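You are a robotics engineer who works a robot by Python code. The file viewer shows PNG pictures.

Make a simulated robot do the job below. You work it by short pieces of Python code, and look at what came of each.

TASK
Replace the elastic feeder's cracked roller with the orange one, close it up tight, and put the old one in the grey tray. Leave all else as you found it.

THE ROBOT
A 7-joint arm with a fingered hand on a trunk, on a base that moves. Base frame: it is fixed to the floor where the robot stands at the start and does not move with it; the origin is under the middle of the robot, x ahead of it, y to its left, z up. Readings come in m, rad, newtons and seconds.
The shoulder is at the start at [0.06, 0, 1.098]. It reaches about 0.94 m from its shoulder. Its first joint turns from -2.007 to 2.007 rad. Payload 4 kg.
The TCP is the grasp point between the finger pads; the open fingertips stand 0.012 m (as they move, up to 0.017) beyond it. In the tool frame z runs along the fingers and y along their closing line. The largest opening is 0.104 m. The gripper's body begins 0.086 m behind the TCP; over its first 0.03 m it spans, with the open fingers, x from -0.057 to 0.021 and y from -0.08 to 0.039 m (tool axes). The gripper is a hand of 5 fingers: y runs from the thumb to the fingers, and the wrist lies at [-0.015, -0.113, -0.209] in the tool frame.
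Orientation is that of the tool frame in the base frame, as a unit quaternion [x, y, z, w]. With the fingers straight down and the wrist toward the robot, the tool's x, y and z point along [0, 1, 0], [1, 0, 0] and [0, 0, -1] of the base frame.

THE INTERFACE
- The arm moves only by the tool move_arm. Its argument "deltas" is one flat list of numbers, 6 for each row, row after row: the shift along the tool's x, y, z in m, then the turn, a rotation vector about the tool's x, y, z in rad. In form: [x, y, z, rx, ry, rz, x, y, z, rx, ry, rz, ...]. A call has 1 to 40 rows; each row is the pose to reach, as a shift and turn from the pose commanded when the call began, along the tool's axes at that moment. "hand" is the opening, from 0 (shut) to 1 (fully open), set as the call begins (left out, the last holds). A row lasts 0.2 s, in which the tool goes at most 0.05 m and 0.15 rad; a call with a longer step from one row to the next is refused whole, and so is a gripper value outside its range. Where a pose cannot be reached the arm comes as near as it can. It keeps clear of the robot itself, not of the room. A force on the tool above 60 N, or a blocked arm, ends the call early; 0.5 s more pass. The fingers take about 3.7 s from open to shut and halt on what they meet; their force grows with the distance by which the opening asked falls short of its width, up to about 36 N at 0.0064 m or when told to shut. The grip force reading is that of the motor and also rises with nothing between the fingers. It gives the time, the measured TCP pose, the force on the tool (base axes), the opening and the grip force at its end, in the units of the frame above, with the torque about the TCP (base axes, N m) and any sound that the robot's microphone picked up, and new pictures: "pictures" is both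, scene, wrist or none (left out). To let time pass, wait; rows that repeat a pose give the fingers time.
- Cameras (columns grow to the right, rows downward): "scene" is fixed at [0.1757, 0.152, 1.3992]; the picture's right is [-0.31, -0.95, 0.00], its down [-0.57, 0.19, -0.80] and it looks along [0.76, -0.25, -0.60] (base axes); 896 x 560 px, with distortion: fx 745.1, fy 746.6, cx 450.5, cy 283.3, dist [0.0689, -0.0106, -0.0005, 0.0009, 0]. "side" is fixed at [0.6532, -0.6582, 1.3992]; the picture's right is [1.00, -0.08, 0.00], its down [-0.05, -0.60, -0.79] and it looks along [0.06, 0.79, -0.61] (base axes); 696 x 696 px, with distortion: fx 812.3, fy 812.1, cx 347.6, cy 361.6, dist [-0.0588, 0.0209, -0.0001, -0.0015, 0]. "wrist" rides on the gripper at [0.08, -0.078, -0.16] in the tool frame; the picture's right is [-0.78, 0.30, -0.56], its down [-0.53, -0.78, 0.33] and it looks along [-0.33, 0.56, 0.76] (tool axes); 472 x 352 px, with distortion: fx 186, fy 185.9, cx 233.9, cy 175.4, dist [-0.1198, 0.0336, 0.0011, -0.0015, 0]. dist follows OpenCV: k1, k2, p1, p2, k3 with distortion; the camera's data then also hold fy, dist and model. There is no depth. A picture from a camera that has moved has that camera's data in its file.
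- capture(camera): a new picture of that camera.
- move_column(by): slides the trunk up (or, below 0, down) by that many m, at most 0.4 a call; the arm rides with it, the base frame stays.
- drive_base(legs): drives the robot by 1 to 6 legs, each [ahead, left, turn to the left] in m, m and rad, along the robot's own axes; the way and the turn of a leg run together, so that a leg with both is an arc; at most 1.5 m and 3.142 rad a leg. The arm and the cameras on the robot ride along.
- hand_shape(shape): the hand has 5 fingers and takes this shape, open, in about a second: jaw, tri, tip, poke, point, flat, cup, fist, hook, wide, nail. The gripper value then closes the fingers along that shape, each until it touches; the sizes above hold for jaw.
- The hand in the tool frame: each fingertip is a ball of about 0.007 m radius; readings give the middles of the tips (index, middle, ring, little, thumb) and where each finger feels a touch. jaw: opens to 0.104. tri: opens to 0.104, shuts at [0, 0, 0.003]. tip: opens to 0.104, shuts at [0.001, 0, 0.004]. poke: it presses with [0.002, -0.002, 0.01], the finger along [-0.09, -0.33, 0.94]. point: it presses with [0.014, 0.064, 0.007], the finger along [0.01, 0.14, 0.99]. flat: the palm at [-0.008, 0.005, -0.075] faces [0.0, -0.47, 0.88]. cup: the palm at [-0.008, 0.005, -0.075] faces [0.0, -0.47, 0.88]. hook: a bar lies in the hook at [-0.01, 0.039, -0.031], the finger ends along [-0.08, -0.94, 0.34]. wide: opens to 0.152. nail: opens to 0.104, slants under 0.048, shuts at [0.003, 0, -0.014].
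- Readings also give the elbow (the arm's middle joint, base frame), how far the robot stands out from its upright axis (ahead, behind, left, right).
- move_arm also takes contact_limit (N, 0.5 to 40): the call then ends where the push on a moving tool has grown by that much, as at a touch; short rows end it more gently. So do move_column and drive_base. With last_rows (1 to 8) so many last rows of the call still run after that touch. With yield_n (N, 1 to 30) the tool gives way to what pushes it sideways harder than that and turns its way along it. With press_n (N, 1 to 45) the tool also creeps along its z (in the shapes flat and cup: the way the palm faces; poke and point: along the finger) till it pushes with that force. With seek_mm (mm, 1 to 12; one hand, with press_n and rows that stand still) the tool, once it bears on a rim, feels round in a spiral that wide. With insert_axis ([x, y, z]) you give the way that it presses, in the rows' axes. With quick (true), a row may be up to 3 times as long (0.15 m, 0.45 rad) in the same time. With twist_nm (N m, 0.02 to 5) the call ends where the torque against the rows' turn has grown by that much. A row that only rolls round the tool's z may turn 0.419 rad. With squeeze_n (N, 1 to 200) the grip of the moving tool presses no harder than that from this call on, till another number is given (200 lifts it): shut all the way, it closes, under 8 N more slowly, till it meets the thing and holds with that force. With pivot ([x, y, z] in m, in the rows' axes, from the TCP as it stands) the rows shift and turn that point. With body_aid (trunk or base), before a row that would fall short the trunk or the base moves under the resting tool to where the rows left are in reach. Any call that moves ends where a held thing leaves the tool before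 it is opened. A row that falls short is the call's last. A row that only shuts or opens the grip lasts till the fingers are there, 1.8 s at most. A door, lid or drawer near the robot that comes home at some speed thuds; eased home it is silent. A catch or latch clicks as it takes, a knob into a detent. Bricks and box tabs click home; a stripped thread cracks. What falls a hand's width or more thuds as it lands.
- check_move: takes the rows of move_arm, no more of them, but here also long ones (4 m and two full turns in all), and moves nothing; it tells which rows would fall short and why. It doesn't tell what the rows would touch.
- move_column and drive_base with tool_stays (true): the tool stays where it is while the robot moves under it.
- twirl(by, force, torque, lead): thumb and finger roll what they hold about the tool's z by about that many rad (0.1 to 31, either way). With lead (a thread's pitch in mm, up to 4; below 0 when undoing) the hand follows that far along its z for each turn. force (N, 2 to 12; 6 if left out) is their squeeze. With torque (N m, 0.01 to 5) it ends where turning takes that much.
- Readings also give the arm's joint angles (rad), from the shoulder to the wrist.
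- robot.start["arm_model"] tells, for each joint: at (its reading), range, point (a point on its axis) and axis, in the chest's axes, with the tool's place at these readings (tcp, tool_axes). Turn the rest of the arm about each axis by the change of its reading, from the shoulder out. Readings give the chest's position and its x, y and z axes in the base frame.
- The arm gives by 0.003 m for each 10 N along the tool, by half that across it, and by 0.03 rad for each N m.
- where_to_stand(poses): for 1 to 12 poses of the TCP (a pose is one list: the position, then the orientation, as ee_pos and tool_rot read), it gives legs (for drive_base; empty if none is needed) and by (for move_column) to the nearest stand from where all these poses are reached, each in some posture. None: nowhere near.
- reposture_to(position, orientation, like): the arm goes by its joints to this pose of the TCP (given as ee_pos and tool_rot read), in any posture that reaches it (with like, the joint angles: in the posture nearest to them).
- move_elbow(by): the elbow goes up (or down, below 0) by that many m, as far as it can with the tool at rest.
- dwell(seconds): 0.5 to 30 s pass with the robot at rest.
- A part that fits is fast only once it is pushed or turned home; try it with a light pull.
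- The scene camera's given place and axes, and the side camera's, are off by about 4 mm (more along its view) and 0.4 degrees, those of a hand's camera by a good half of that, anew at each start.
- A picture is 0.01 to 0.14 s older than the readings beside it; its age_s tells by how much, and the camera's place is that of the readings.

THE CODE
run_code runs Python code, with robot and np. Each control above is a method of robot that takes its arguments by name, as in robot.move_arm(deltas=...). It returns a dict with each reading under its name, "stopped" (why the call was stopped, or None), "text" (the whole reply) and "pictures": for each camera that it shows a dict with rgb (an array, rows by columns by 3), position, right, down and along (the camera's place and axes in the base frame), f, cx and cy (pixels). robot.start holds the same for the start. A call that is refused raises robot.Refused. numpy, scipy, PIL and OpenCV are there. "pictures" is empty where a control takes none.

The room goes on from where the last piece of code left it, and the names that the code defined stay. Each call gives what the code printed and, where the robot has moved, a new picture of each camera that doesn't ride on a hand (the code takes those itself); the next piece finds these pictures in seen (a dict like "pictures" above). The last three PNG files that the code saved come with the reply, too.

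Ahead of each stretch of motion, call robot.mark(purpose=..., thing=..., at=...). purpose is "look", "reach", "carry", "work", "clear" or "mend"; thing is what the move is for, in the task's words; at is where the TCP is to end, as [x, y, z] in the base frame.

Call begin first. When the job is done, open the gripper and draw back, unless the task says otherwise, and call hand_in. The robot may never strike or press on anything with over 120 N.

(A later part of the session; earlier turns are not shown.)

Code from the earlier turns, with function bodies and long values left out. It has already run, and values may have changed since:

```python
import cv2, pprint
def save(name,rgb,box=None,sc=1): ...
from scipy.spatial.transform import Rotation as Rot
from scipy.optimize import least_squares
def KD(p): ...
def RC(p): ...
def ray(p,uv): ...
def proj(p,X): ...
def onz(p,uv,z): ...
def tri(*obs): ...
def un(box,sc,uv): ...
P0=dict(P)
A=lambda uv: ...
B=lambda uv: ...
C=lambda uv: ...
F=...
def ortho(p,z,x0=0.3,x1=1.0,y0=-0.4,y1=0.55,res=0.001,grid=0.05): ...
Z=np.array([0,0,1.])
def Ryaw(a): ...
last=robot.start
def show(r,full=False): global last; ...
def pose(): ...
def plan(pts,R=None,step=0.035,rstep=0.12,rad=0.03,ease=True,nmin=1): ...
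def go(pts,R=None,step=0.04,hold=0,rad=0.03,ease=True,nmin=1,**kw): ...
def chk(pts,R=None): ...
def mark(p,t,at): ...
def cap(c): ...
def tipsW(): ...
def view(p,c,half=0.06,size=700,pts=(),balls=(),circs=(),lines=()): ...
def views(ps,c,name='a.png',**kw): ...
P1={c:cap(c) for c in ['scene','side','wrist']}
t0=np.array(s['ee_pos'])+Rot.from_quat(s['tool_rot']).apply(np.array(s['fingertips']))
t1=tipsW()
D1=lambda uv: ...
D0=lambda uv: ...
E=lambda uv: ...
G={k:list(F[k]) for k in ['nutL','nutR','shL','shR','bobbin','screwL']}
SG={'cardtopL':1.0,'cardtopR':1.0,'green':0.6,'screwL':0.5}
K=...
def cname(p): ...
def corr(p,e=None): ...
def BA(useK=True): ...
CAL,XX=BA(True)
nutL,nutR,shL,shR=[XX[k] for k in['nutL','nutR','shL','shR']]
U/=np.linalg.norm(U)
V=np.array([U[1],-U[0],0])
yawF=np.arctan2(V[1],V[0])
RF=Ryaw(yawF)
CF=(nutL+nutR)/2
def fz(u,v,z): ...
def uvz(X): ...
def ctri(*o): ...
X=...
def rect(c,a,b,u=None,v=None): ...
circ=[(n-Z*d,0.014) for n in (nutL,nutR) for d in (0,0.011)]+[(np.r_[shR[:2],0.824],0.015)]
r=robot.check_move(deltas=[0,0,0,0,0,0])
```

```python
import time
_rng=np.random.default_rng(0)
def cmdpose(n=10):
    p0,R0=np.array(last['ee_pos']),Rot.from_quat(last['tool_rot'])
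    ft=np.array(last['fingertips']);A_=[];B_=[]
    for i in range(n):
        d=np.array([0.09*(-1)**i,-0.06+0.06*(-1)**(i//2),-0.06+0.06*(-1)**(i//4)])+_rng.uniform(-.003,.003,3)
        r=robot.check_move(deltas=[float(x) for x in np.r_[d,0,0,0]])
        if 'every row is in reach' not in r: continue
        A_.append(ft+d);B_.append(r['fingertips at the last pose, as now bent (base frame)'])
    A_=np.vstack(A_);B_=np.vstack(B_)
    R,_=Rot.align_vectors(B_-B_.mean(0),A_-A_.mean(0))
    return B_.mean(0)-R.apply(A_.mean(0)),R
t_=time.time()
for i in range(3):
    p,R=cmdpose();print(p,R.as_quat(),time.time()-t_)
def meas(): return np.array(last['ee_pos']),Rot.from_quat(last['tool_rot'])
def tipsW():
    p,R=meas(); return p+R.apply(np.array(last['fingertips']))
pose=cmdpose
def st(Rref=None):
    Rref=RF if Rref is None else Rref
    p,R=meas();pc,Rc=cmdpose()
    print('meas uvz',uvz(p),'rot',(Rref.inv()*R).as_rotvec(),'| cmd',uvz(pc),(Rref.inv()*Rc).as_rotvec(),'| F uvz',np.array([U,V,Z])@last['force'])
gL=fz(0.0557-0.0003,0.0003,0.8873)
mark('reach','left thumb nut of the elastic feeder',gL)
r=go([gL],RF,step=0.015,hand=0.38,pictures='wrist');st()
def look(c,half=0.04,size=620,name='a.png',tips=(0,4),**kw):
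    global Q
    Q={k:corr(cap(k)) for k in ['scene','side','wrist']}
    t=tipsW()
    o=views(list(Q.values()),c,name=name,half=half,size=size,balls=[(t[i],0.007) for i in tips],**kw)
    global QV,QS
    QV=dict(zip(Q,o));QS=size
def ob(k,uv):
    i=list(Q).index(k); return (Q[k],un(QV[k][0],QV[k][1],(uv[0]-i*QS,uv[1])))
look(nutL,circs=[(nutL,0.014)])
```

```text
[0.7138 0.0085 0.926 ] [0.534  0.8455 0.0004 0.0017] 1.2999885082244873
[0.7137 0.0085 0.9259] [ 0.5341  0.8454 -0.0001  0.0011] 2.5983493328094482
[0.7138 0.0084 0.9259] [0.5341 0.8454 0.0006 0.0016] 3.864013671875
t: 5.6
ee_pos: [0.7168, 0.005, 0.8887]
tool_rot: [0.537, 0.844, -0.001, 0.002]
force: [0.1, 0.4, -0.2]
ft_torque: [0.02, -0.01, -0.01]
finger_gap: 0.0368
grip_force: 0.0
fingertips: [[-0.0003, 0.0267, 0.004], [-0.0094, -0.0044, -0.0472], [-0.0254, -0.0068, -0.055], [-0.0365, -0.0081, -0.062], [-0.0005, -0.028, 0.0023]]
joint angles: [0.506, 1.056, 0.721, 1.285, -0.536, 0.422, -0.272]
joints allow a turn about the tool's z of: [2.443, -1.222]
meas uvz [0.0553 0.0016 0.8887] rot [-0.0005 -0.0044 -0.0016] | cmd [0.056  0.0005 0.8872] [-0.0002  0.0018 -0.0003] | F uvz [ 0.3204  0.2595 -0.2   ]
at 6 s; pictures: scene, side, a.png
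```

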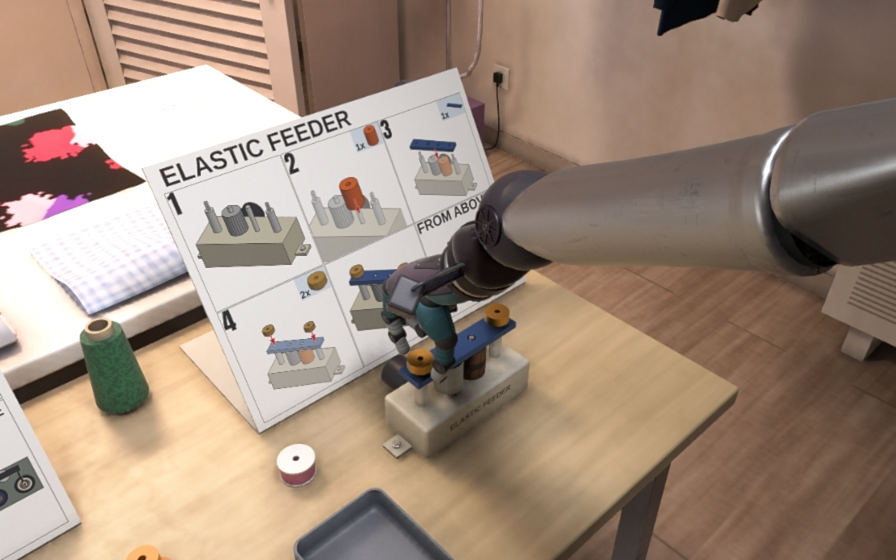

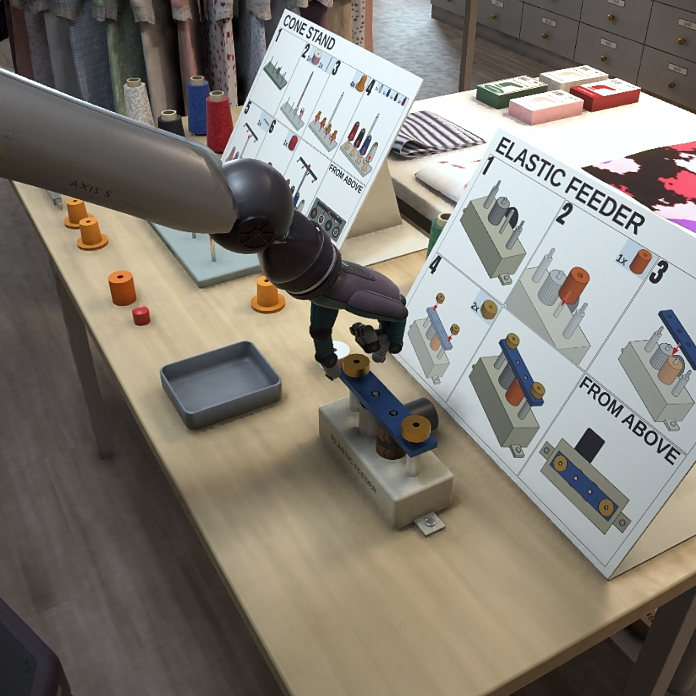

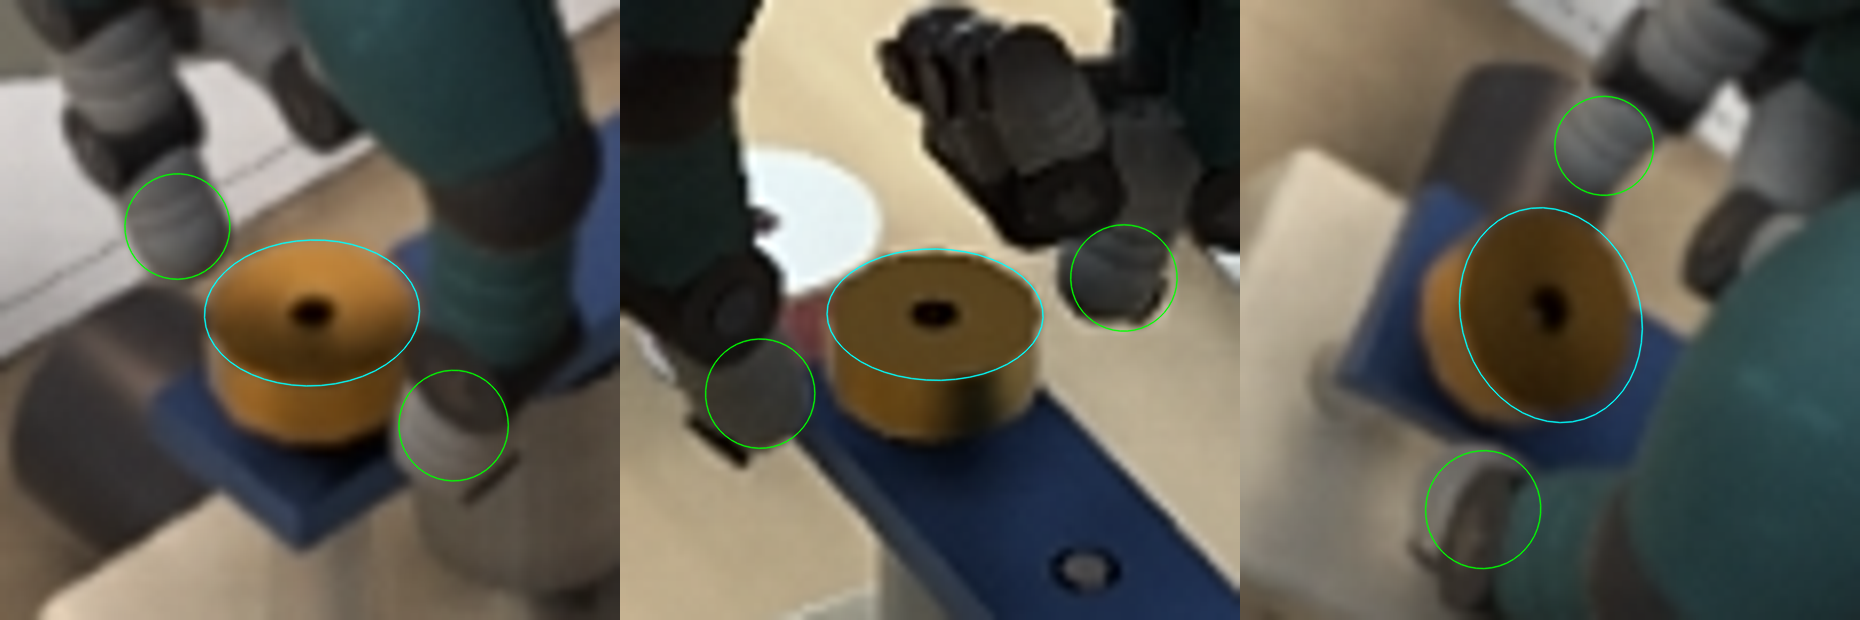

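```python
gL=fz(0.0559,0.0,0.8860)
mark('work','left thumb nut of the elastic feeder',gL)
go([gL],RF,hand=0.31)
r=show(robot.twirl(by=-12.6,lead=-1.0,force=7));st()
look(nutL,circs=[(nutL,0.014)])
```

```text
t: 6.4
ee_pos: [0.7168, 0.0062, 0.8872]
tool_rot: [0.537, 0.844, -0.001, 0.002]
force: [0.1, 0.1, -0.1]
ft_torque: [0.0, -0.02, -0.03]
finger_gap: 0.0285
grip_force: 0.0
fingertips: [[-0.0004, 0.0232, 0.0047], [-0.0094, -0.0044, -0.0472], [-0.0254, -0.0068, -0.055], [-0.0365, -0.0081, -0.062], [-0.0004, -0.0236, 0.0033]]
joint angles: [0.506, 1.058, 0.719, 1.286, -0.536, 0.419, -0.276]
joints allow a turn about the tool's z of: [2.443, -1.222]
t: 79.4
ee_pos: [0.7157, 0.0065, 0.8886]
tool_rot: [0.133, 0.991, 0.001, -0.002]
force: [0.4, 0.5, -0.4]
mean force: [-0.31, -0.15, -0.39]
ft_torque: [-0.02, -0.03, 0.02]
finger_gap: 0.0336
grip_force: 0.1
fingertips: [[0.0001, 0.0243, 0.0037], [-0.0092, -0.0042, -0.0482], [-0.0254, -0.0068, -0.055], [-0.0373, -0.0083, -0.0633], [0.0, -0.0252, 0.0022]]
joint angles: [0.492, 1.353, 1.004, 0.775, -0.353, 1.148, -1.358]
fingers rolled: -9.25
strokes: 7
meas uvz [0.0571 0.0013 0.8886] rot [ 0.0005  0.0046 -0.8681] | cmd [0.0562 0.001  0.8884] [-0.0044  0.0034 -0.8698] | F uvz [ 0.2844  0.5737 -0.4   ]
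at 79 s; pictures: scene, side, a.png
```

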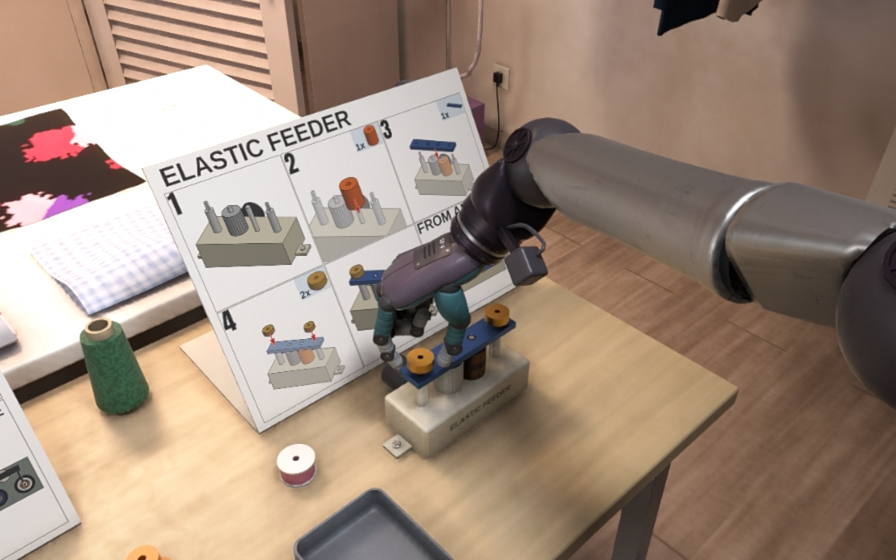

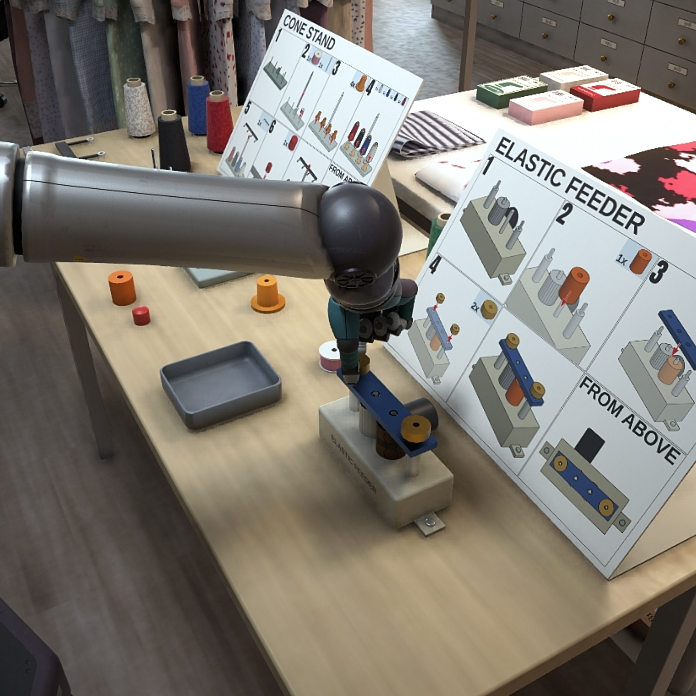

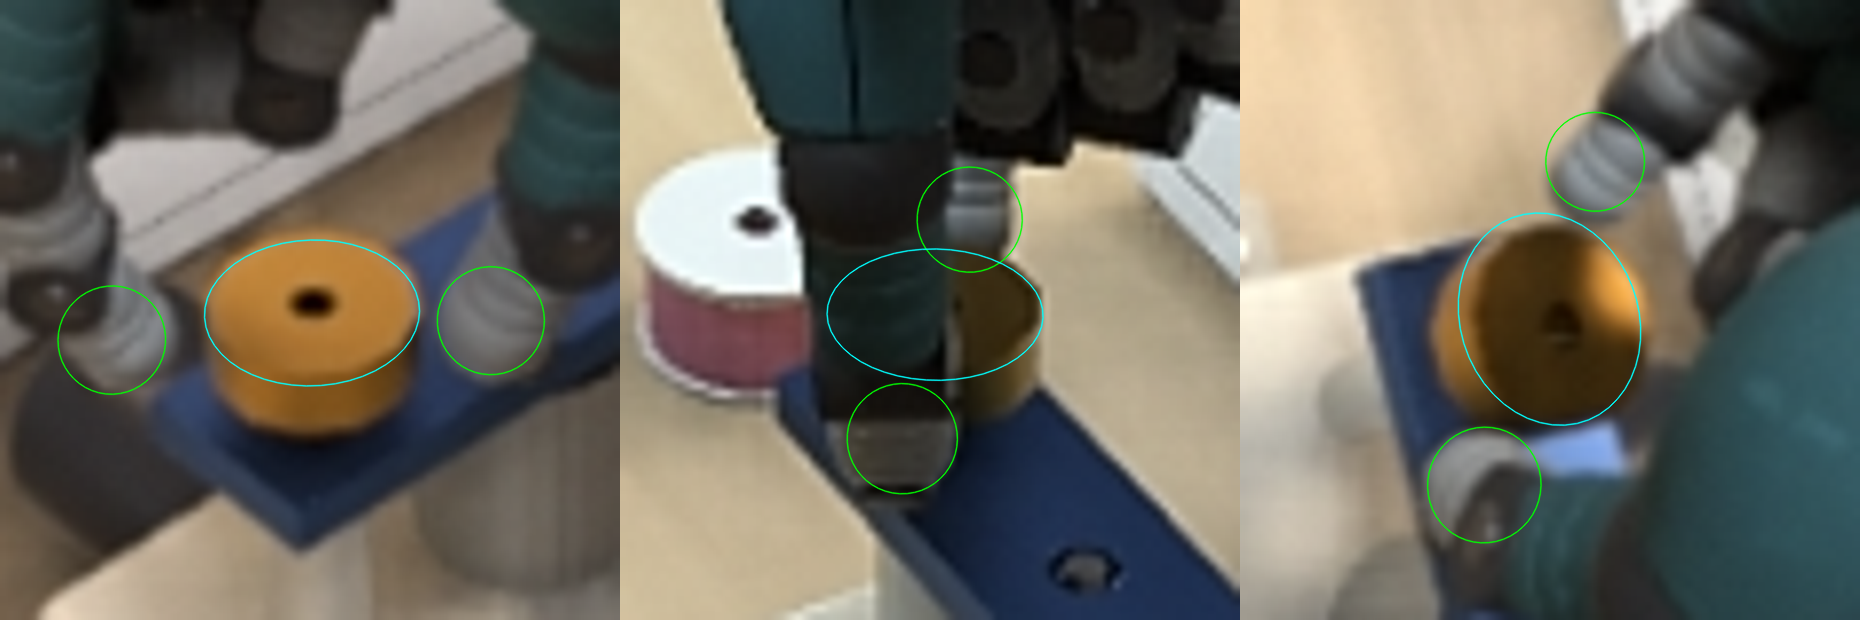

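```python
print(last['text'],last['stopped'])
def zon(o,xy):
    p,d=ray(*o); t=((xy[:2]-p[:2])@d[:2])/(d[:2]@d[:2]); return uvz(p+t*d)
print(zon(ob('scene',(312,302)),nutL))
mark('work','left thumb nut of the elastic feeder',gL+Z*0.007)
r=show(robot.twirl(by=-31,lead=-1.1,force=7));print(r['stopped']);st()
look(nutL,circs=[(nutL,0.014)])
```

```text
t: 79.4
ee_pos: [0.7157, 0.0065, 0.8886]
tool_rot: [0.133, 0.991, 0.001, -0.002]
force: [0.4, 0.5, -0.4]
mean force: [-0.31, -0.15, -0.39]
ft_torque: [-0.02, -0.03, 0.02]
finger_gap: 0.0336
grip_force: 0.1
shape: tip
fingertips: [[0.0001, 0.0243, 0.0037], [-0.0092, -0.0042, -0.0482], [-0.0254, -0.0068, -0.055], [-0.0373, -0.0083, -0.0633], [0.0, -0.0252, 0.0022]]
joint angles: [0.492, 1.353, 1.004, 0.775, -0.353, 1.148, -1.358]
elbow: [0.3601, -0.1604, 1.178]
trunk travel left (down, up): [-0.678, 0.312]
robot x, y, heading: [-0.0017, -0.0023, 0.0]
stands out: [0.783, 0.276, 0.276, 0.276]
chest position: [0.0022, -0.0002, 1.0984]
chest axes: [[1.0, 0.0, -0.0023], [0.0, 1.0, 0.0], [0.0023, 0.0, 1.0]]
fingers rolled: -9.25
strokes: 7 None
[ 0.0556 -0.0001  0.8904]
t: 151.2
ee_pos: [0.7175, 0.005, 0.8895]
tool_rot: [0.136, 0.991, -0.001, -0.006]
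force: [-0.1, 0.4, -0.1]
mean force: [-0.12, 0.47, -0.38]
ft_torque: [0.03, 0.01, 0.0]
finger_gap: 0.0333
grip_force: 0.1
fingertips: [[0.0001, 0.0243, 0.0037], [-0.009, -0.004, -0.0492], [-0.0252, -0.0064, -0.0574], [-0.036, -0.0085, -0.0626], [0.0003, -0.0235, 0.0029]]
joint angles: [0.469, 1.333, 0.934, 0.757, -0.283, 1.155, -1.374]
fingers rolled: -8.378
strokes: 7
None
meas uvz [0.055  0.0023 0.8895] rot [ 0.0084  0.0093 -0.8621] | cmd [0.055  0.0016 0.8892] [ 0.0096  0.0095 -0.8633] | F uvz [ 0.4048  0.0782 -0.1   ]
at 151 s; pictures: scene, side, a.png
```

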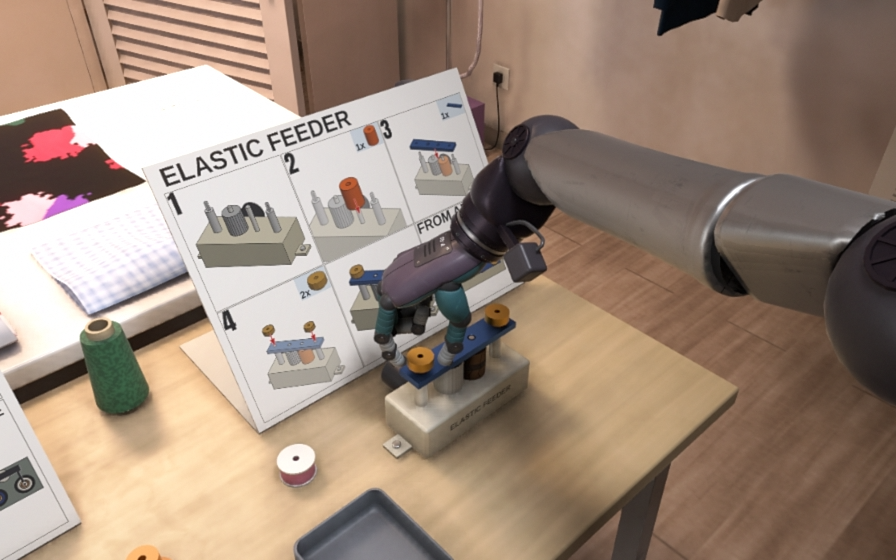

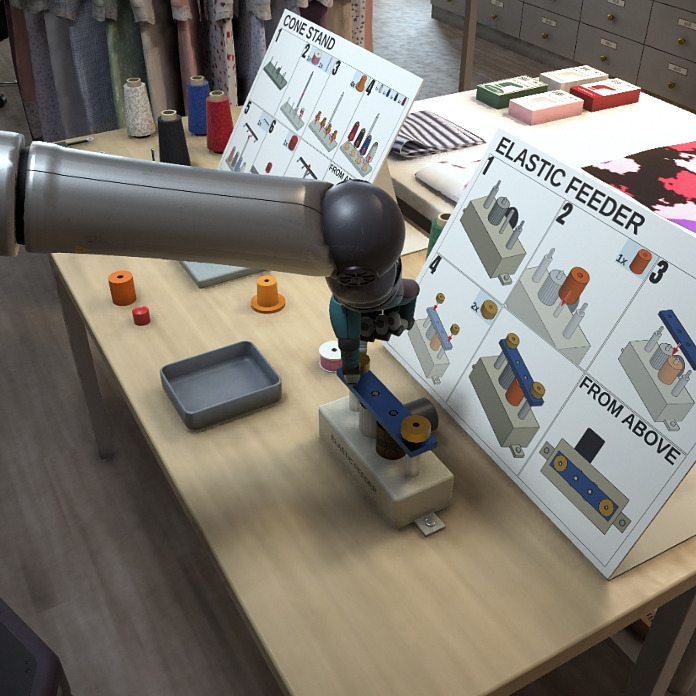

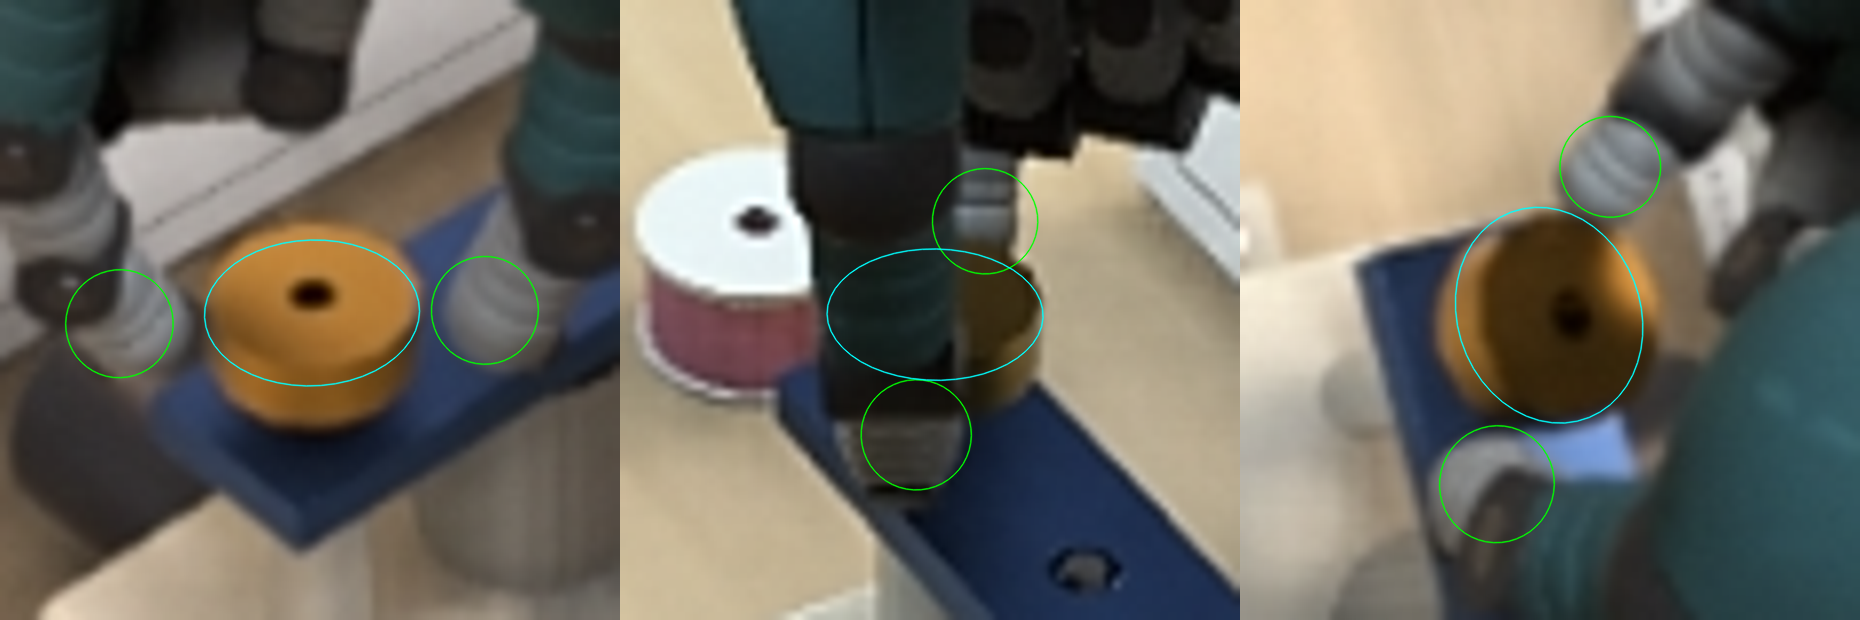

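```python
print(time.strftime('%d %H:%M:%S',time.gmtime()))
print(zon(ob('scene',(312,294)),nutL))
r=show(robot.twirl(by=-31,lead=-1.1,force=7));print(r['stopped']);st()
look(nutL,circs=[(nutL,0.014)])
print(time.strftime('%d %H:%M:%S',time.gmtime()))
```

```text
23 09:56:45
[ 0.0556 -0.0001  0.8918]
t: 221.3
ee_pos: [0.7177, 0.0047, 0.8952]
tool_rot: [0.141, 0.99, -0.004, 0.001]
force: [0.0, 0.6, 0.0]
ft_torque: [0.0, 0.01, 0.01]
finger_gap: 0.0209
grip_force: 2.8
fingertips: [[-0.0003, 0.0181, 0.0046], [-0.0075, -0.0032, -0.0542], [-0.0251, -0.0062, -0.062], [-0.0362, -0.0067, -0.0668], [0.0001, -0.0214, 0.0031]]
touch: [[-0.0007, 0.0133, 0.0032], -, -, -, [-0.0005, -0.0147, 0.0029]]
joint angles: [0.471, 1.302, 0.899, 0.792, -0.244, 1.121, -1.379]
fingers rolled: -8.378
strokes: 7
stopped: it has come off its thread and is still held
it has come off its thread and is still held
meas uvz [0.0546 0.0023 0.8952] rot [ 0.0058 -0.0062 -0.8519] | cmd [0.0555 0.0018 0.8952] [ 0.0037 -0.0071 -0.853 ] | F uvz [0.5439 0.2533 0.    ]
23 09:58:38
at 221 s; pictures: scene, side, a.png
```

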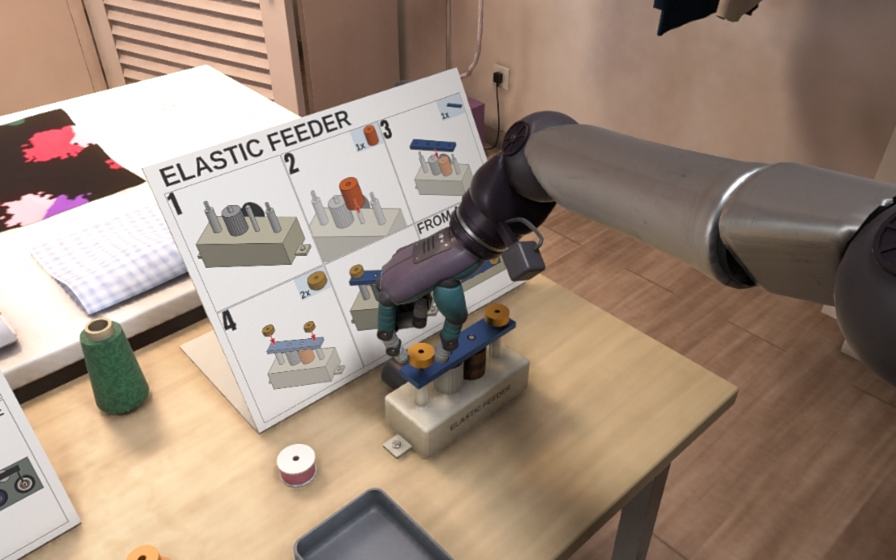

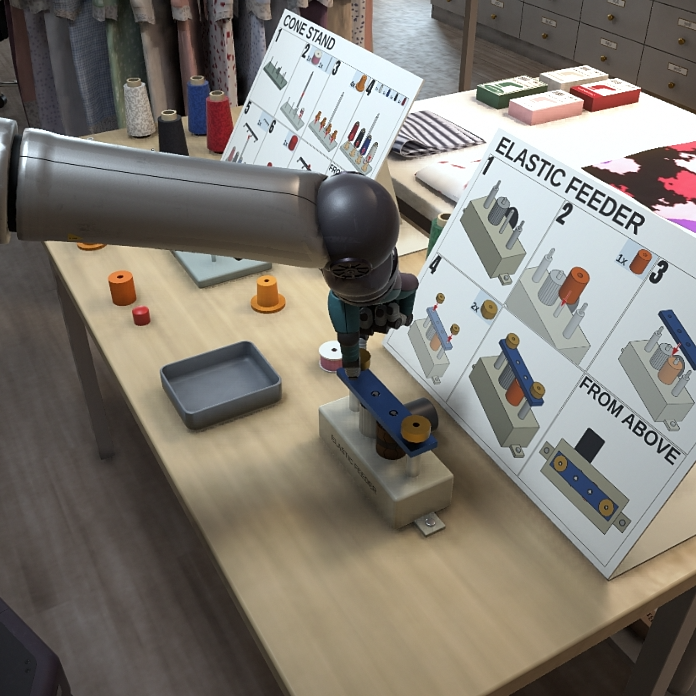

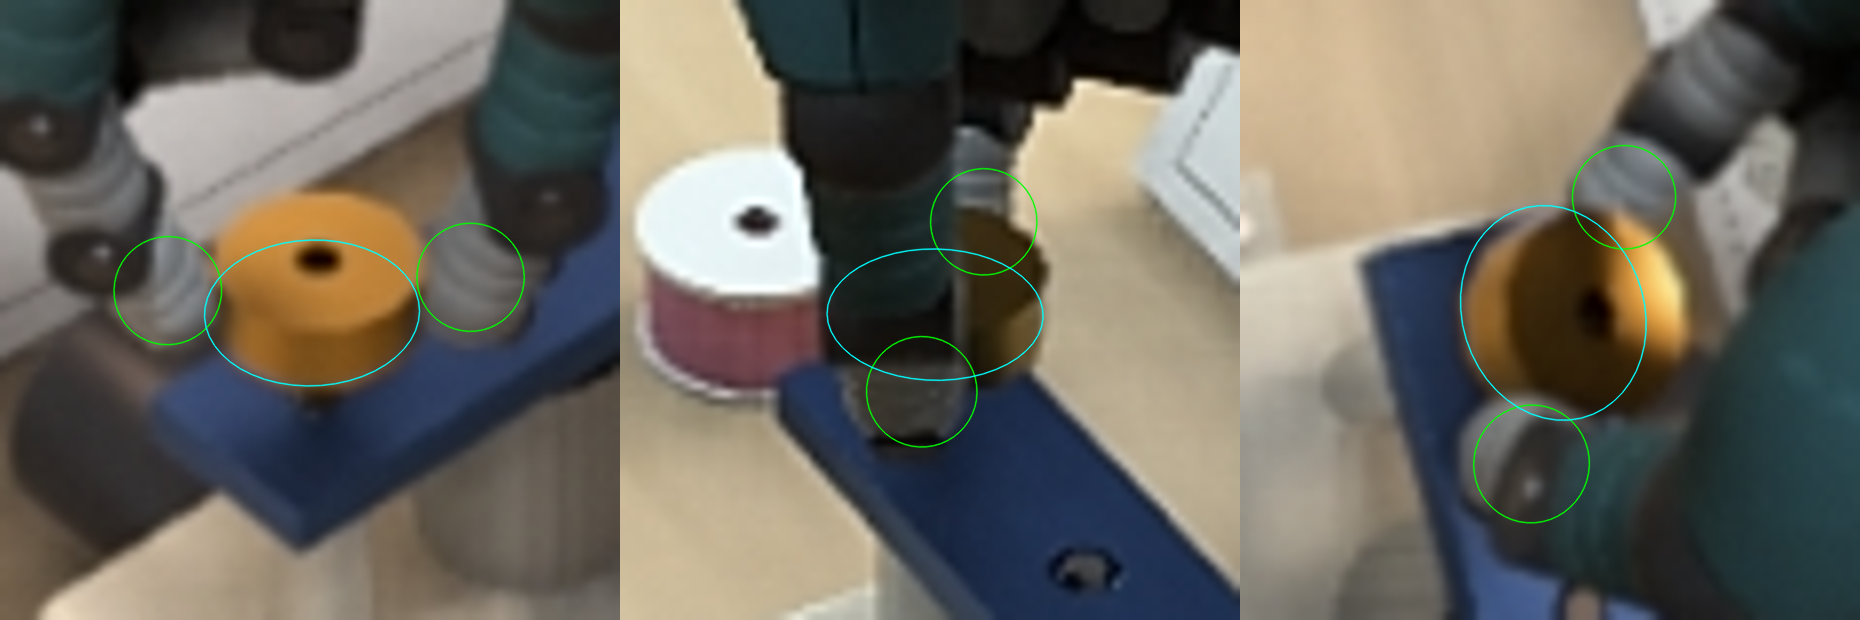

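```python
print(uvz(tri(ob('scene',(318,259)),ob('wrist',(1597,311)))[0]))
parkL=fz(0.105,-0.105,0.793)
mark('carry','left thumb nut of the elastic feeder',parkL)
p,R=meas()
go([p+Z*0.014],step=0.008)
r=go([p+Z*0.03,fz(0.10,-0.10,0.91),parkL+Z*0.008],RF,step=0.035,pictures='wrist');st()
look(parkL)
```

```text
[0.054  0.0006 0.8965]
t: 222.6
ee_pos: [0.7167, 0.0053, 0.9095]
tool_rot: [0.141, 0.99, -0.004, 0.001]
force: [-0.8, -0.7, -0.7]
ft_torque: [0.02, -0.05, -0.01]
finger_gap: 0.0187
grip_force: 21.5
fingertips: [[0.0042, 0.0158, 0.0039], [-0.0077, -0.0019, -0.0594], [-0.025, -0.0039, -0.0654], [-0.0374, -0.0063, -0.0704], [-0.0027, -0.018, 0.0022]]
touch: [[0.003, 0.0121, 0.0045], -, -, -, [-0.0009, -0.0141, 0.0023]]
joint angles: [0.473, 1.279, 0.902, 0.791, -0.239, 1.141, -1.368]
joints allow a turn about the tool's z of: [3.142, -0.349]
t: 225.2
ee_pos: [0.5968, 0.0035, 0.8014]
tool_rot: [0.536, 0.844, 0.001, 0.001]
force: [-0.8, 0.3, -0.7]
ft_torque: [0.0, 0.0, 0.05]
finger_gap: 0.0201
grip_force: 36.5
fingertips: [[0.0006, 0.0201, 0.0037], [-0.0077, -0.0019, -0.0594], [-0.025, -0.0039, -0.0654], [-0.0374, -0.0063, -0.0704], [0.0006, -0.0126, 0.0008]]
touch: [[0.0, 0.0175, 0.004], -, -, -, [0.001, -0.009, 0.0018]]
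joint angles: [0.536, 0.984, 0.531, 1.74, -0.063, -0.01, -0.709]
joints allow a turn about the tool's z of: [0.873, -2.967]
meas uvz [ 0.1046 -0.1078  0.8014] rot [-0.0028 -0.0006 -0.0033] | cmd [ 0.105  -0.1055  0.801 ] [ 0.0011  0.0002 -0.0005] | F uvz [ 0.6097 -0.5985 -0.7   ]
at 225 s; pictures: scene, side, a.png
```

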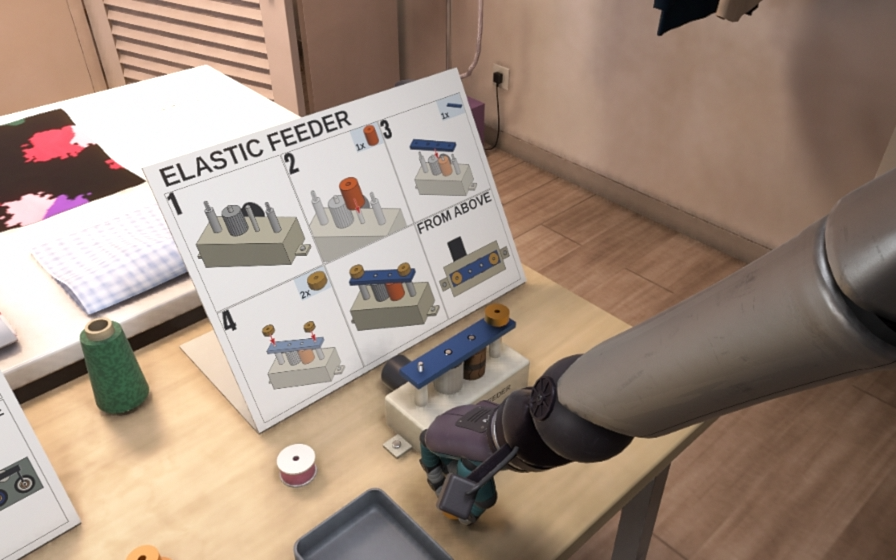

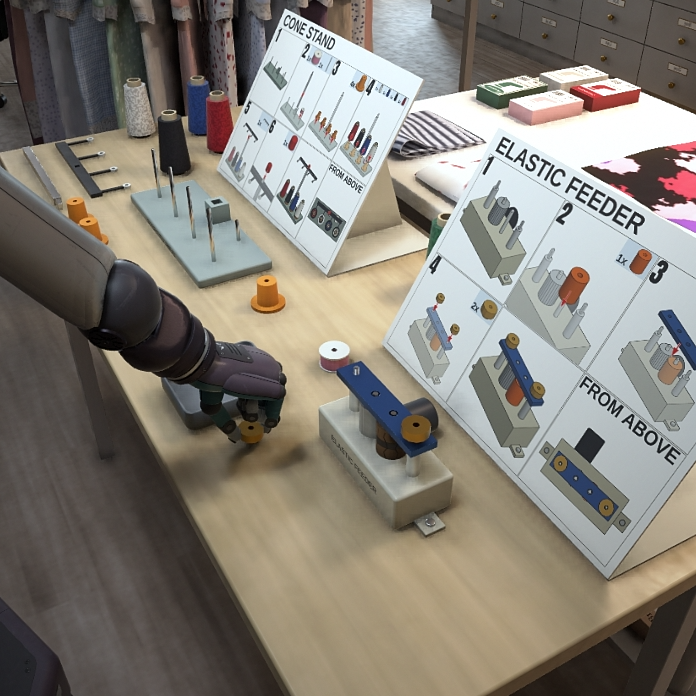

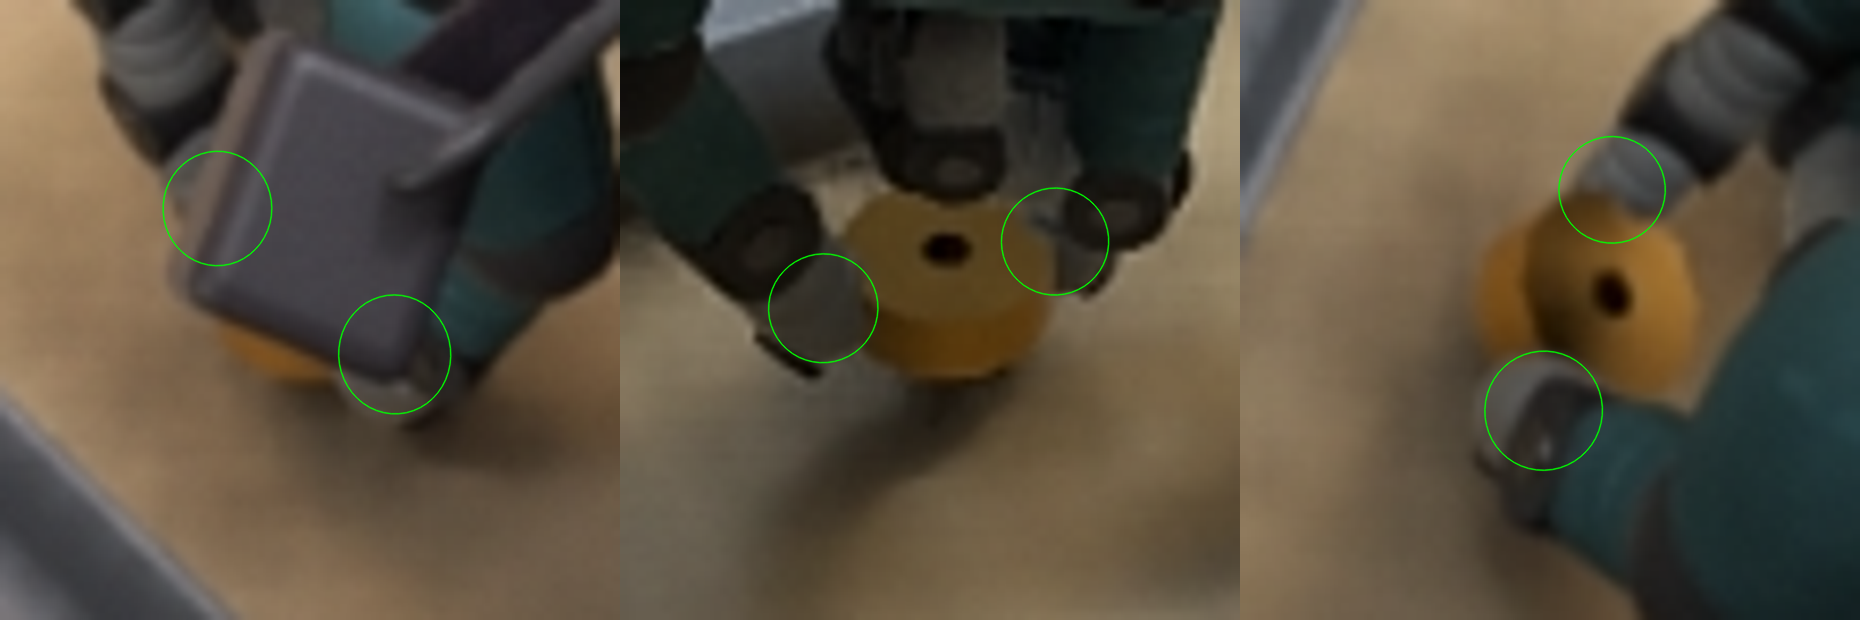

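```python
print(uvz(tri(ob('side',(946,248)),ob('wrist',(1611,294)))[0]))
r=go([parkL-Z*0.003],RF,step=0.002,ease=False,contact_limit=2.0,squeeze_n=10);st()
look(parkL)
```

```text
[ 0.1036 -0.1039  0.8045]
t: 227.0
ee_pos: [0.5989, 0.0055, 0.7934]
tool_rot: [0.536, 0.844, 0.001, 0.001]
force: [-0.4, -0.2, 0.8]
ft_torque: [-0.01, 0.01, -0.02]
finger_gap: 0.0186
grip_force: 10.7
fingertips: [[0.0003, 0.0161, 0.0041], [-0.0077, -0.0019, -0.0594], [-0.026, -0.0041, -0.0655], [-0.0364, -0.0045, -0.0707], [0.001, -0.0203, 0.003]]
touch: [[-0.0003, 0.0112, 0.0043], -, -, -, [0.001, -0.0146, 0.0034]]
joint angles: [0.524, 1.004, 0.522, 1.731, -0.065, -0.024, -0.709]
joints allow a turn about the tool's z of: [0.873, -2.967]
stopped in row 6: the force on the tool changed by as much as was asked; the commanded pose now lies on the row's line, as far along as the tool got
meas uvz [ 0.1055 -0.105   0.7934] rot [-0.0028 -0.0006 -0.0033] | cmd [ 0.1049 -0.1052  0.7935] [0.0005 0.0017 0.0007] | F uvz [-0.0124 -0.447   0.8   ]
at 227 s; pictures: scene, side, a.png
```

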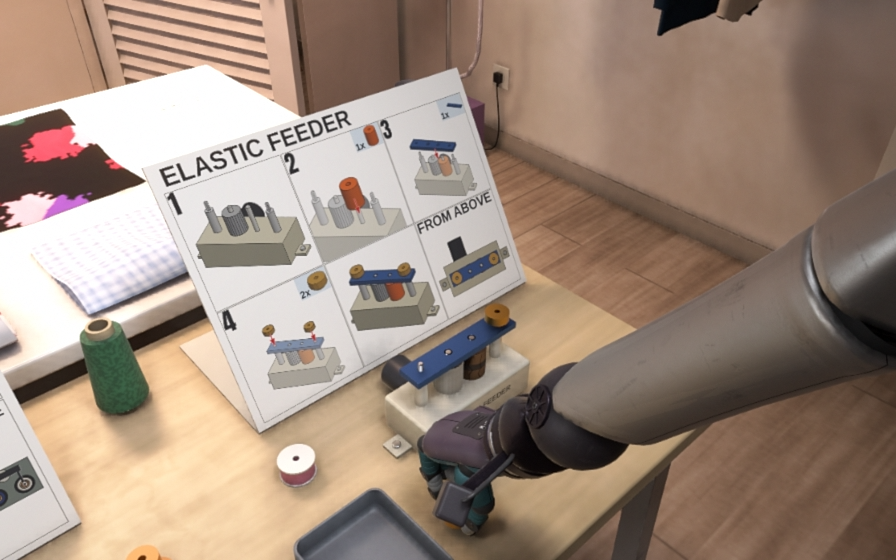

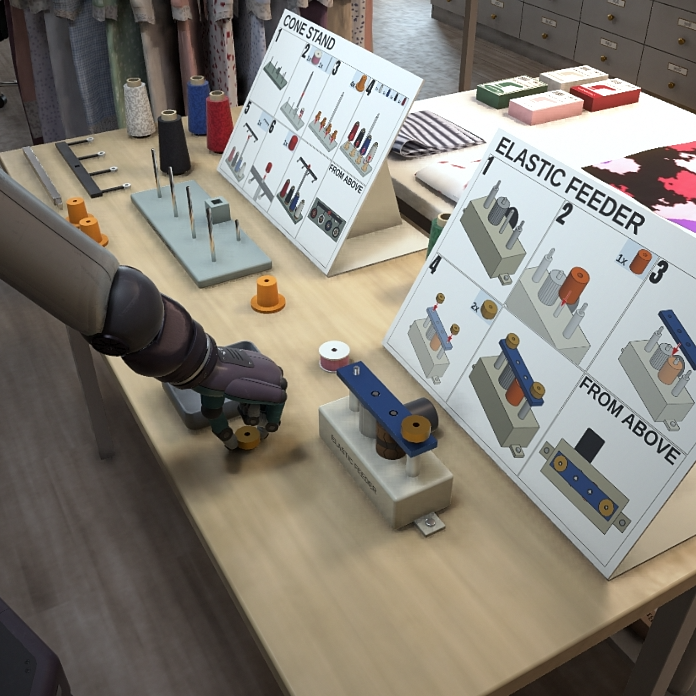

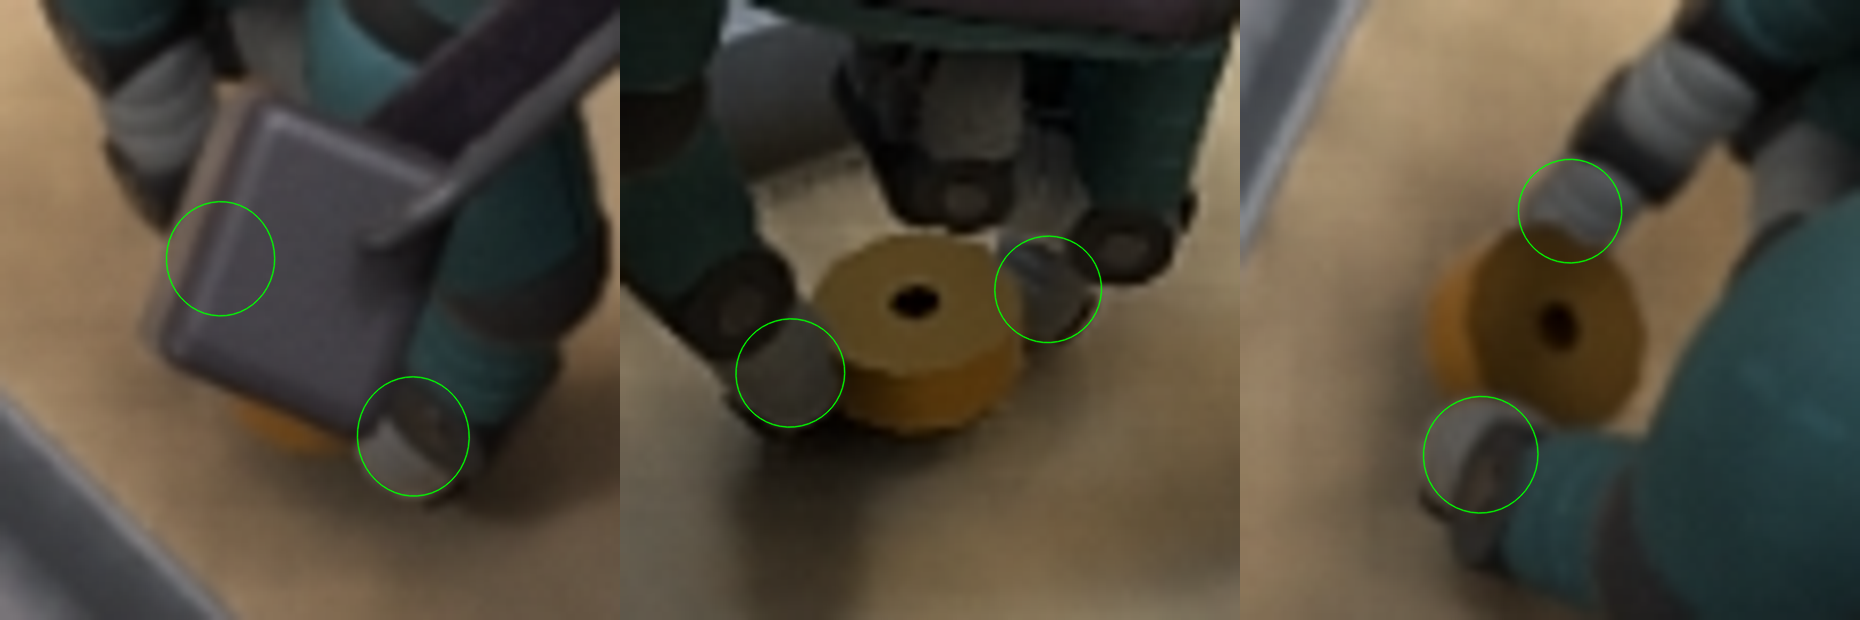

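```python
def grip(h,n=1,**kw): return show(robot.move_arm(deltas=[0.]*6*n,hand=h,**kw))
mark('clear','left thumb nut of the elastic feeder',parkL+Z*0.05)
grip(0.42)
RR=RF*Rot.from_rotvec([0,0,0.7])
gR=fz(-0.0557,0,0.8865)
mark('reach','right thumb nut of the elastic feeder',gR)
p,R=meas()
go([p+Z*0.07,fz(0.02,-0.06,0.945),gR+Z*0.055,gR+Z*0.018],RR,step=0.04);st(RR)
look(nutR,circs=[(nutR,0.014)])
print(views([Q['scene'],Q['side']],parkL,name='b.png',half=0.03))
print(views([Q['scene'],Q['side'],Q['wrist']],fz(0.0557,0,0.876),name='c.png',half=0.02,size=600))
```

```text
t: 228.5
ee_pos: [0.5993, 0.0051, 0.7929]
tool_rot: [0.536, 0.844, 0.001, 0.001]
force: [-0.1, 0.8, 0.4]
mean force: [-0.15, -0.08, 0.29]
ft_torque: [-0.02, -0.01, -0.01]
finger_gap: 0.0454
grip_force: 0.0
fingertips: [[0.0001, 0.0292, 0.0034], [-0.0091, -0.0027, -0.0481], [-0.0248, -0.0075, -0.0577], [-0.0369, -0.0064, -0.0639], [-0.0002, -0.0309, 0.0031]]
joint angles: [0.525, 1.005, 0.522, 1.73, -0.066, -0.023, -0.71]
joints allow a turn about the tool's z of: [0.873, -2.967]
t: 231.4
ee_pos: [0.7629, -0.0969, 0.9038]
tool_rot: [0.793, 0.609, 0.001, 0.001]
force: [-0.2, 0.2, 0.0]
ft_torque: [-0.02, 0.0, -0.02]
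finger_gap: 0.0454
grip_force: 0.0
fingertips: [[0.0001, 0.0292, 0.0034], [-0.0091, -0.0027, -0.0481], [-0.0248, -0.0066, -0.0555], [-0.0365, -0.008, -0.0622], [-0.0002, -0.0309, 0.0031]]
joint angles: [0.033, 0.99, -0.201, 1.122, 0.168, 0.398, 0.04]
joints allow a turn about the tool's z of: [1.396, -1.396]
meas uvz [-0.0565  0.0004  0.9038] rot [-0.0028  0.0004 -0.0031] | cmd [-0.0556  0.0002  0.9044] [ 0.0013 -0.0007  0.0004] | F uvz [ 0.2657 -0.0969  0.    ]
[((424, 479), 11.290322580645162), ((222, 408), 12.962962962962964)]
[((400, 347), 15.0), ((337, 352), 15.789473684210526), ((77, 213), 11.538461538461538)]
at 231 s; pictures: scene, side, a.png, b.png, c.png
```

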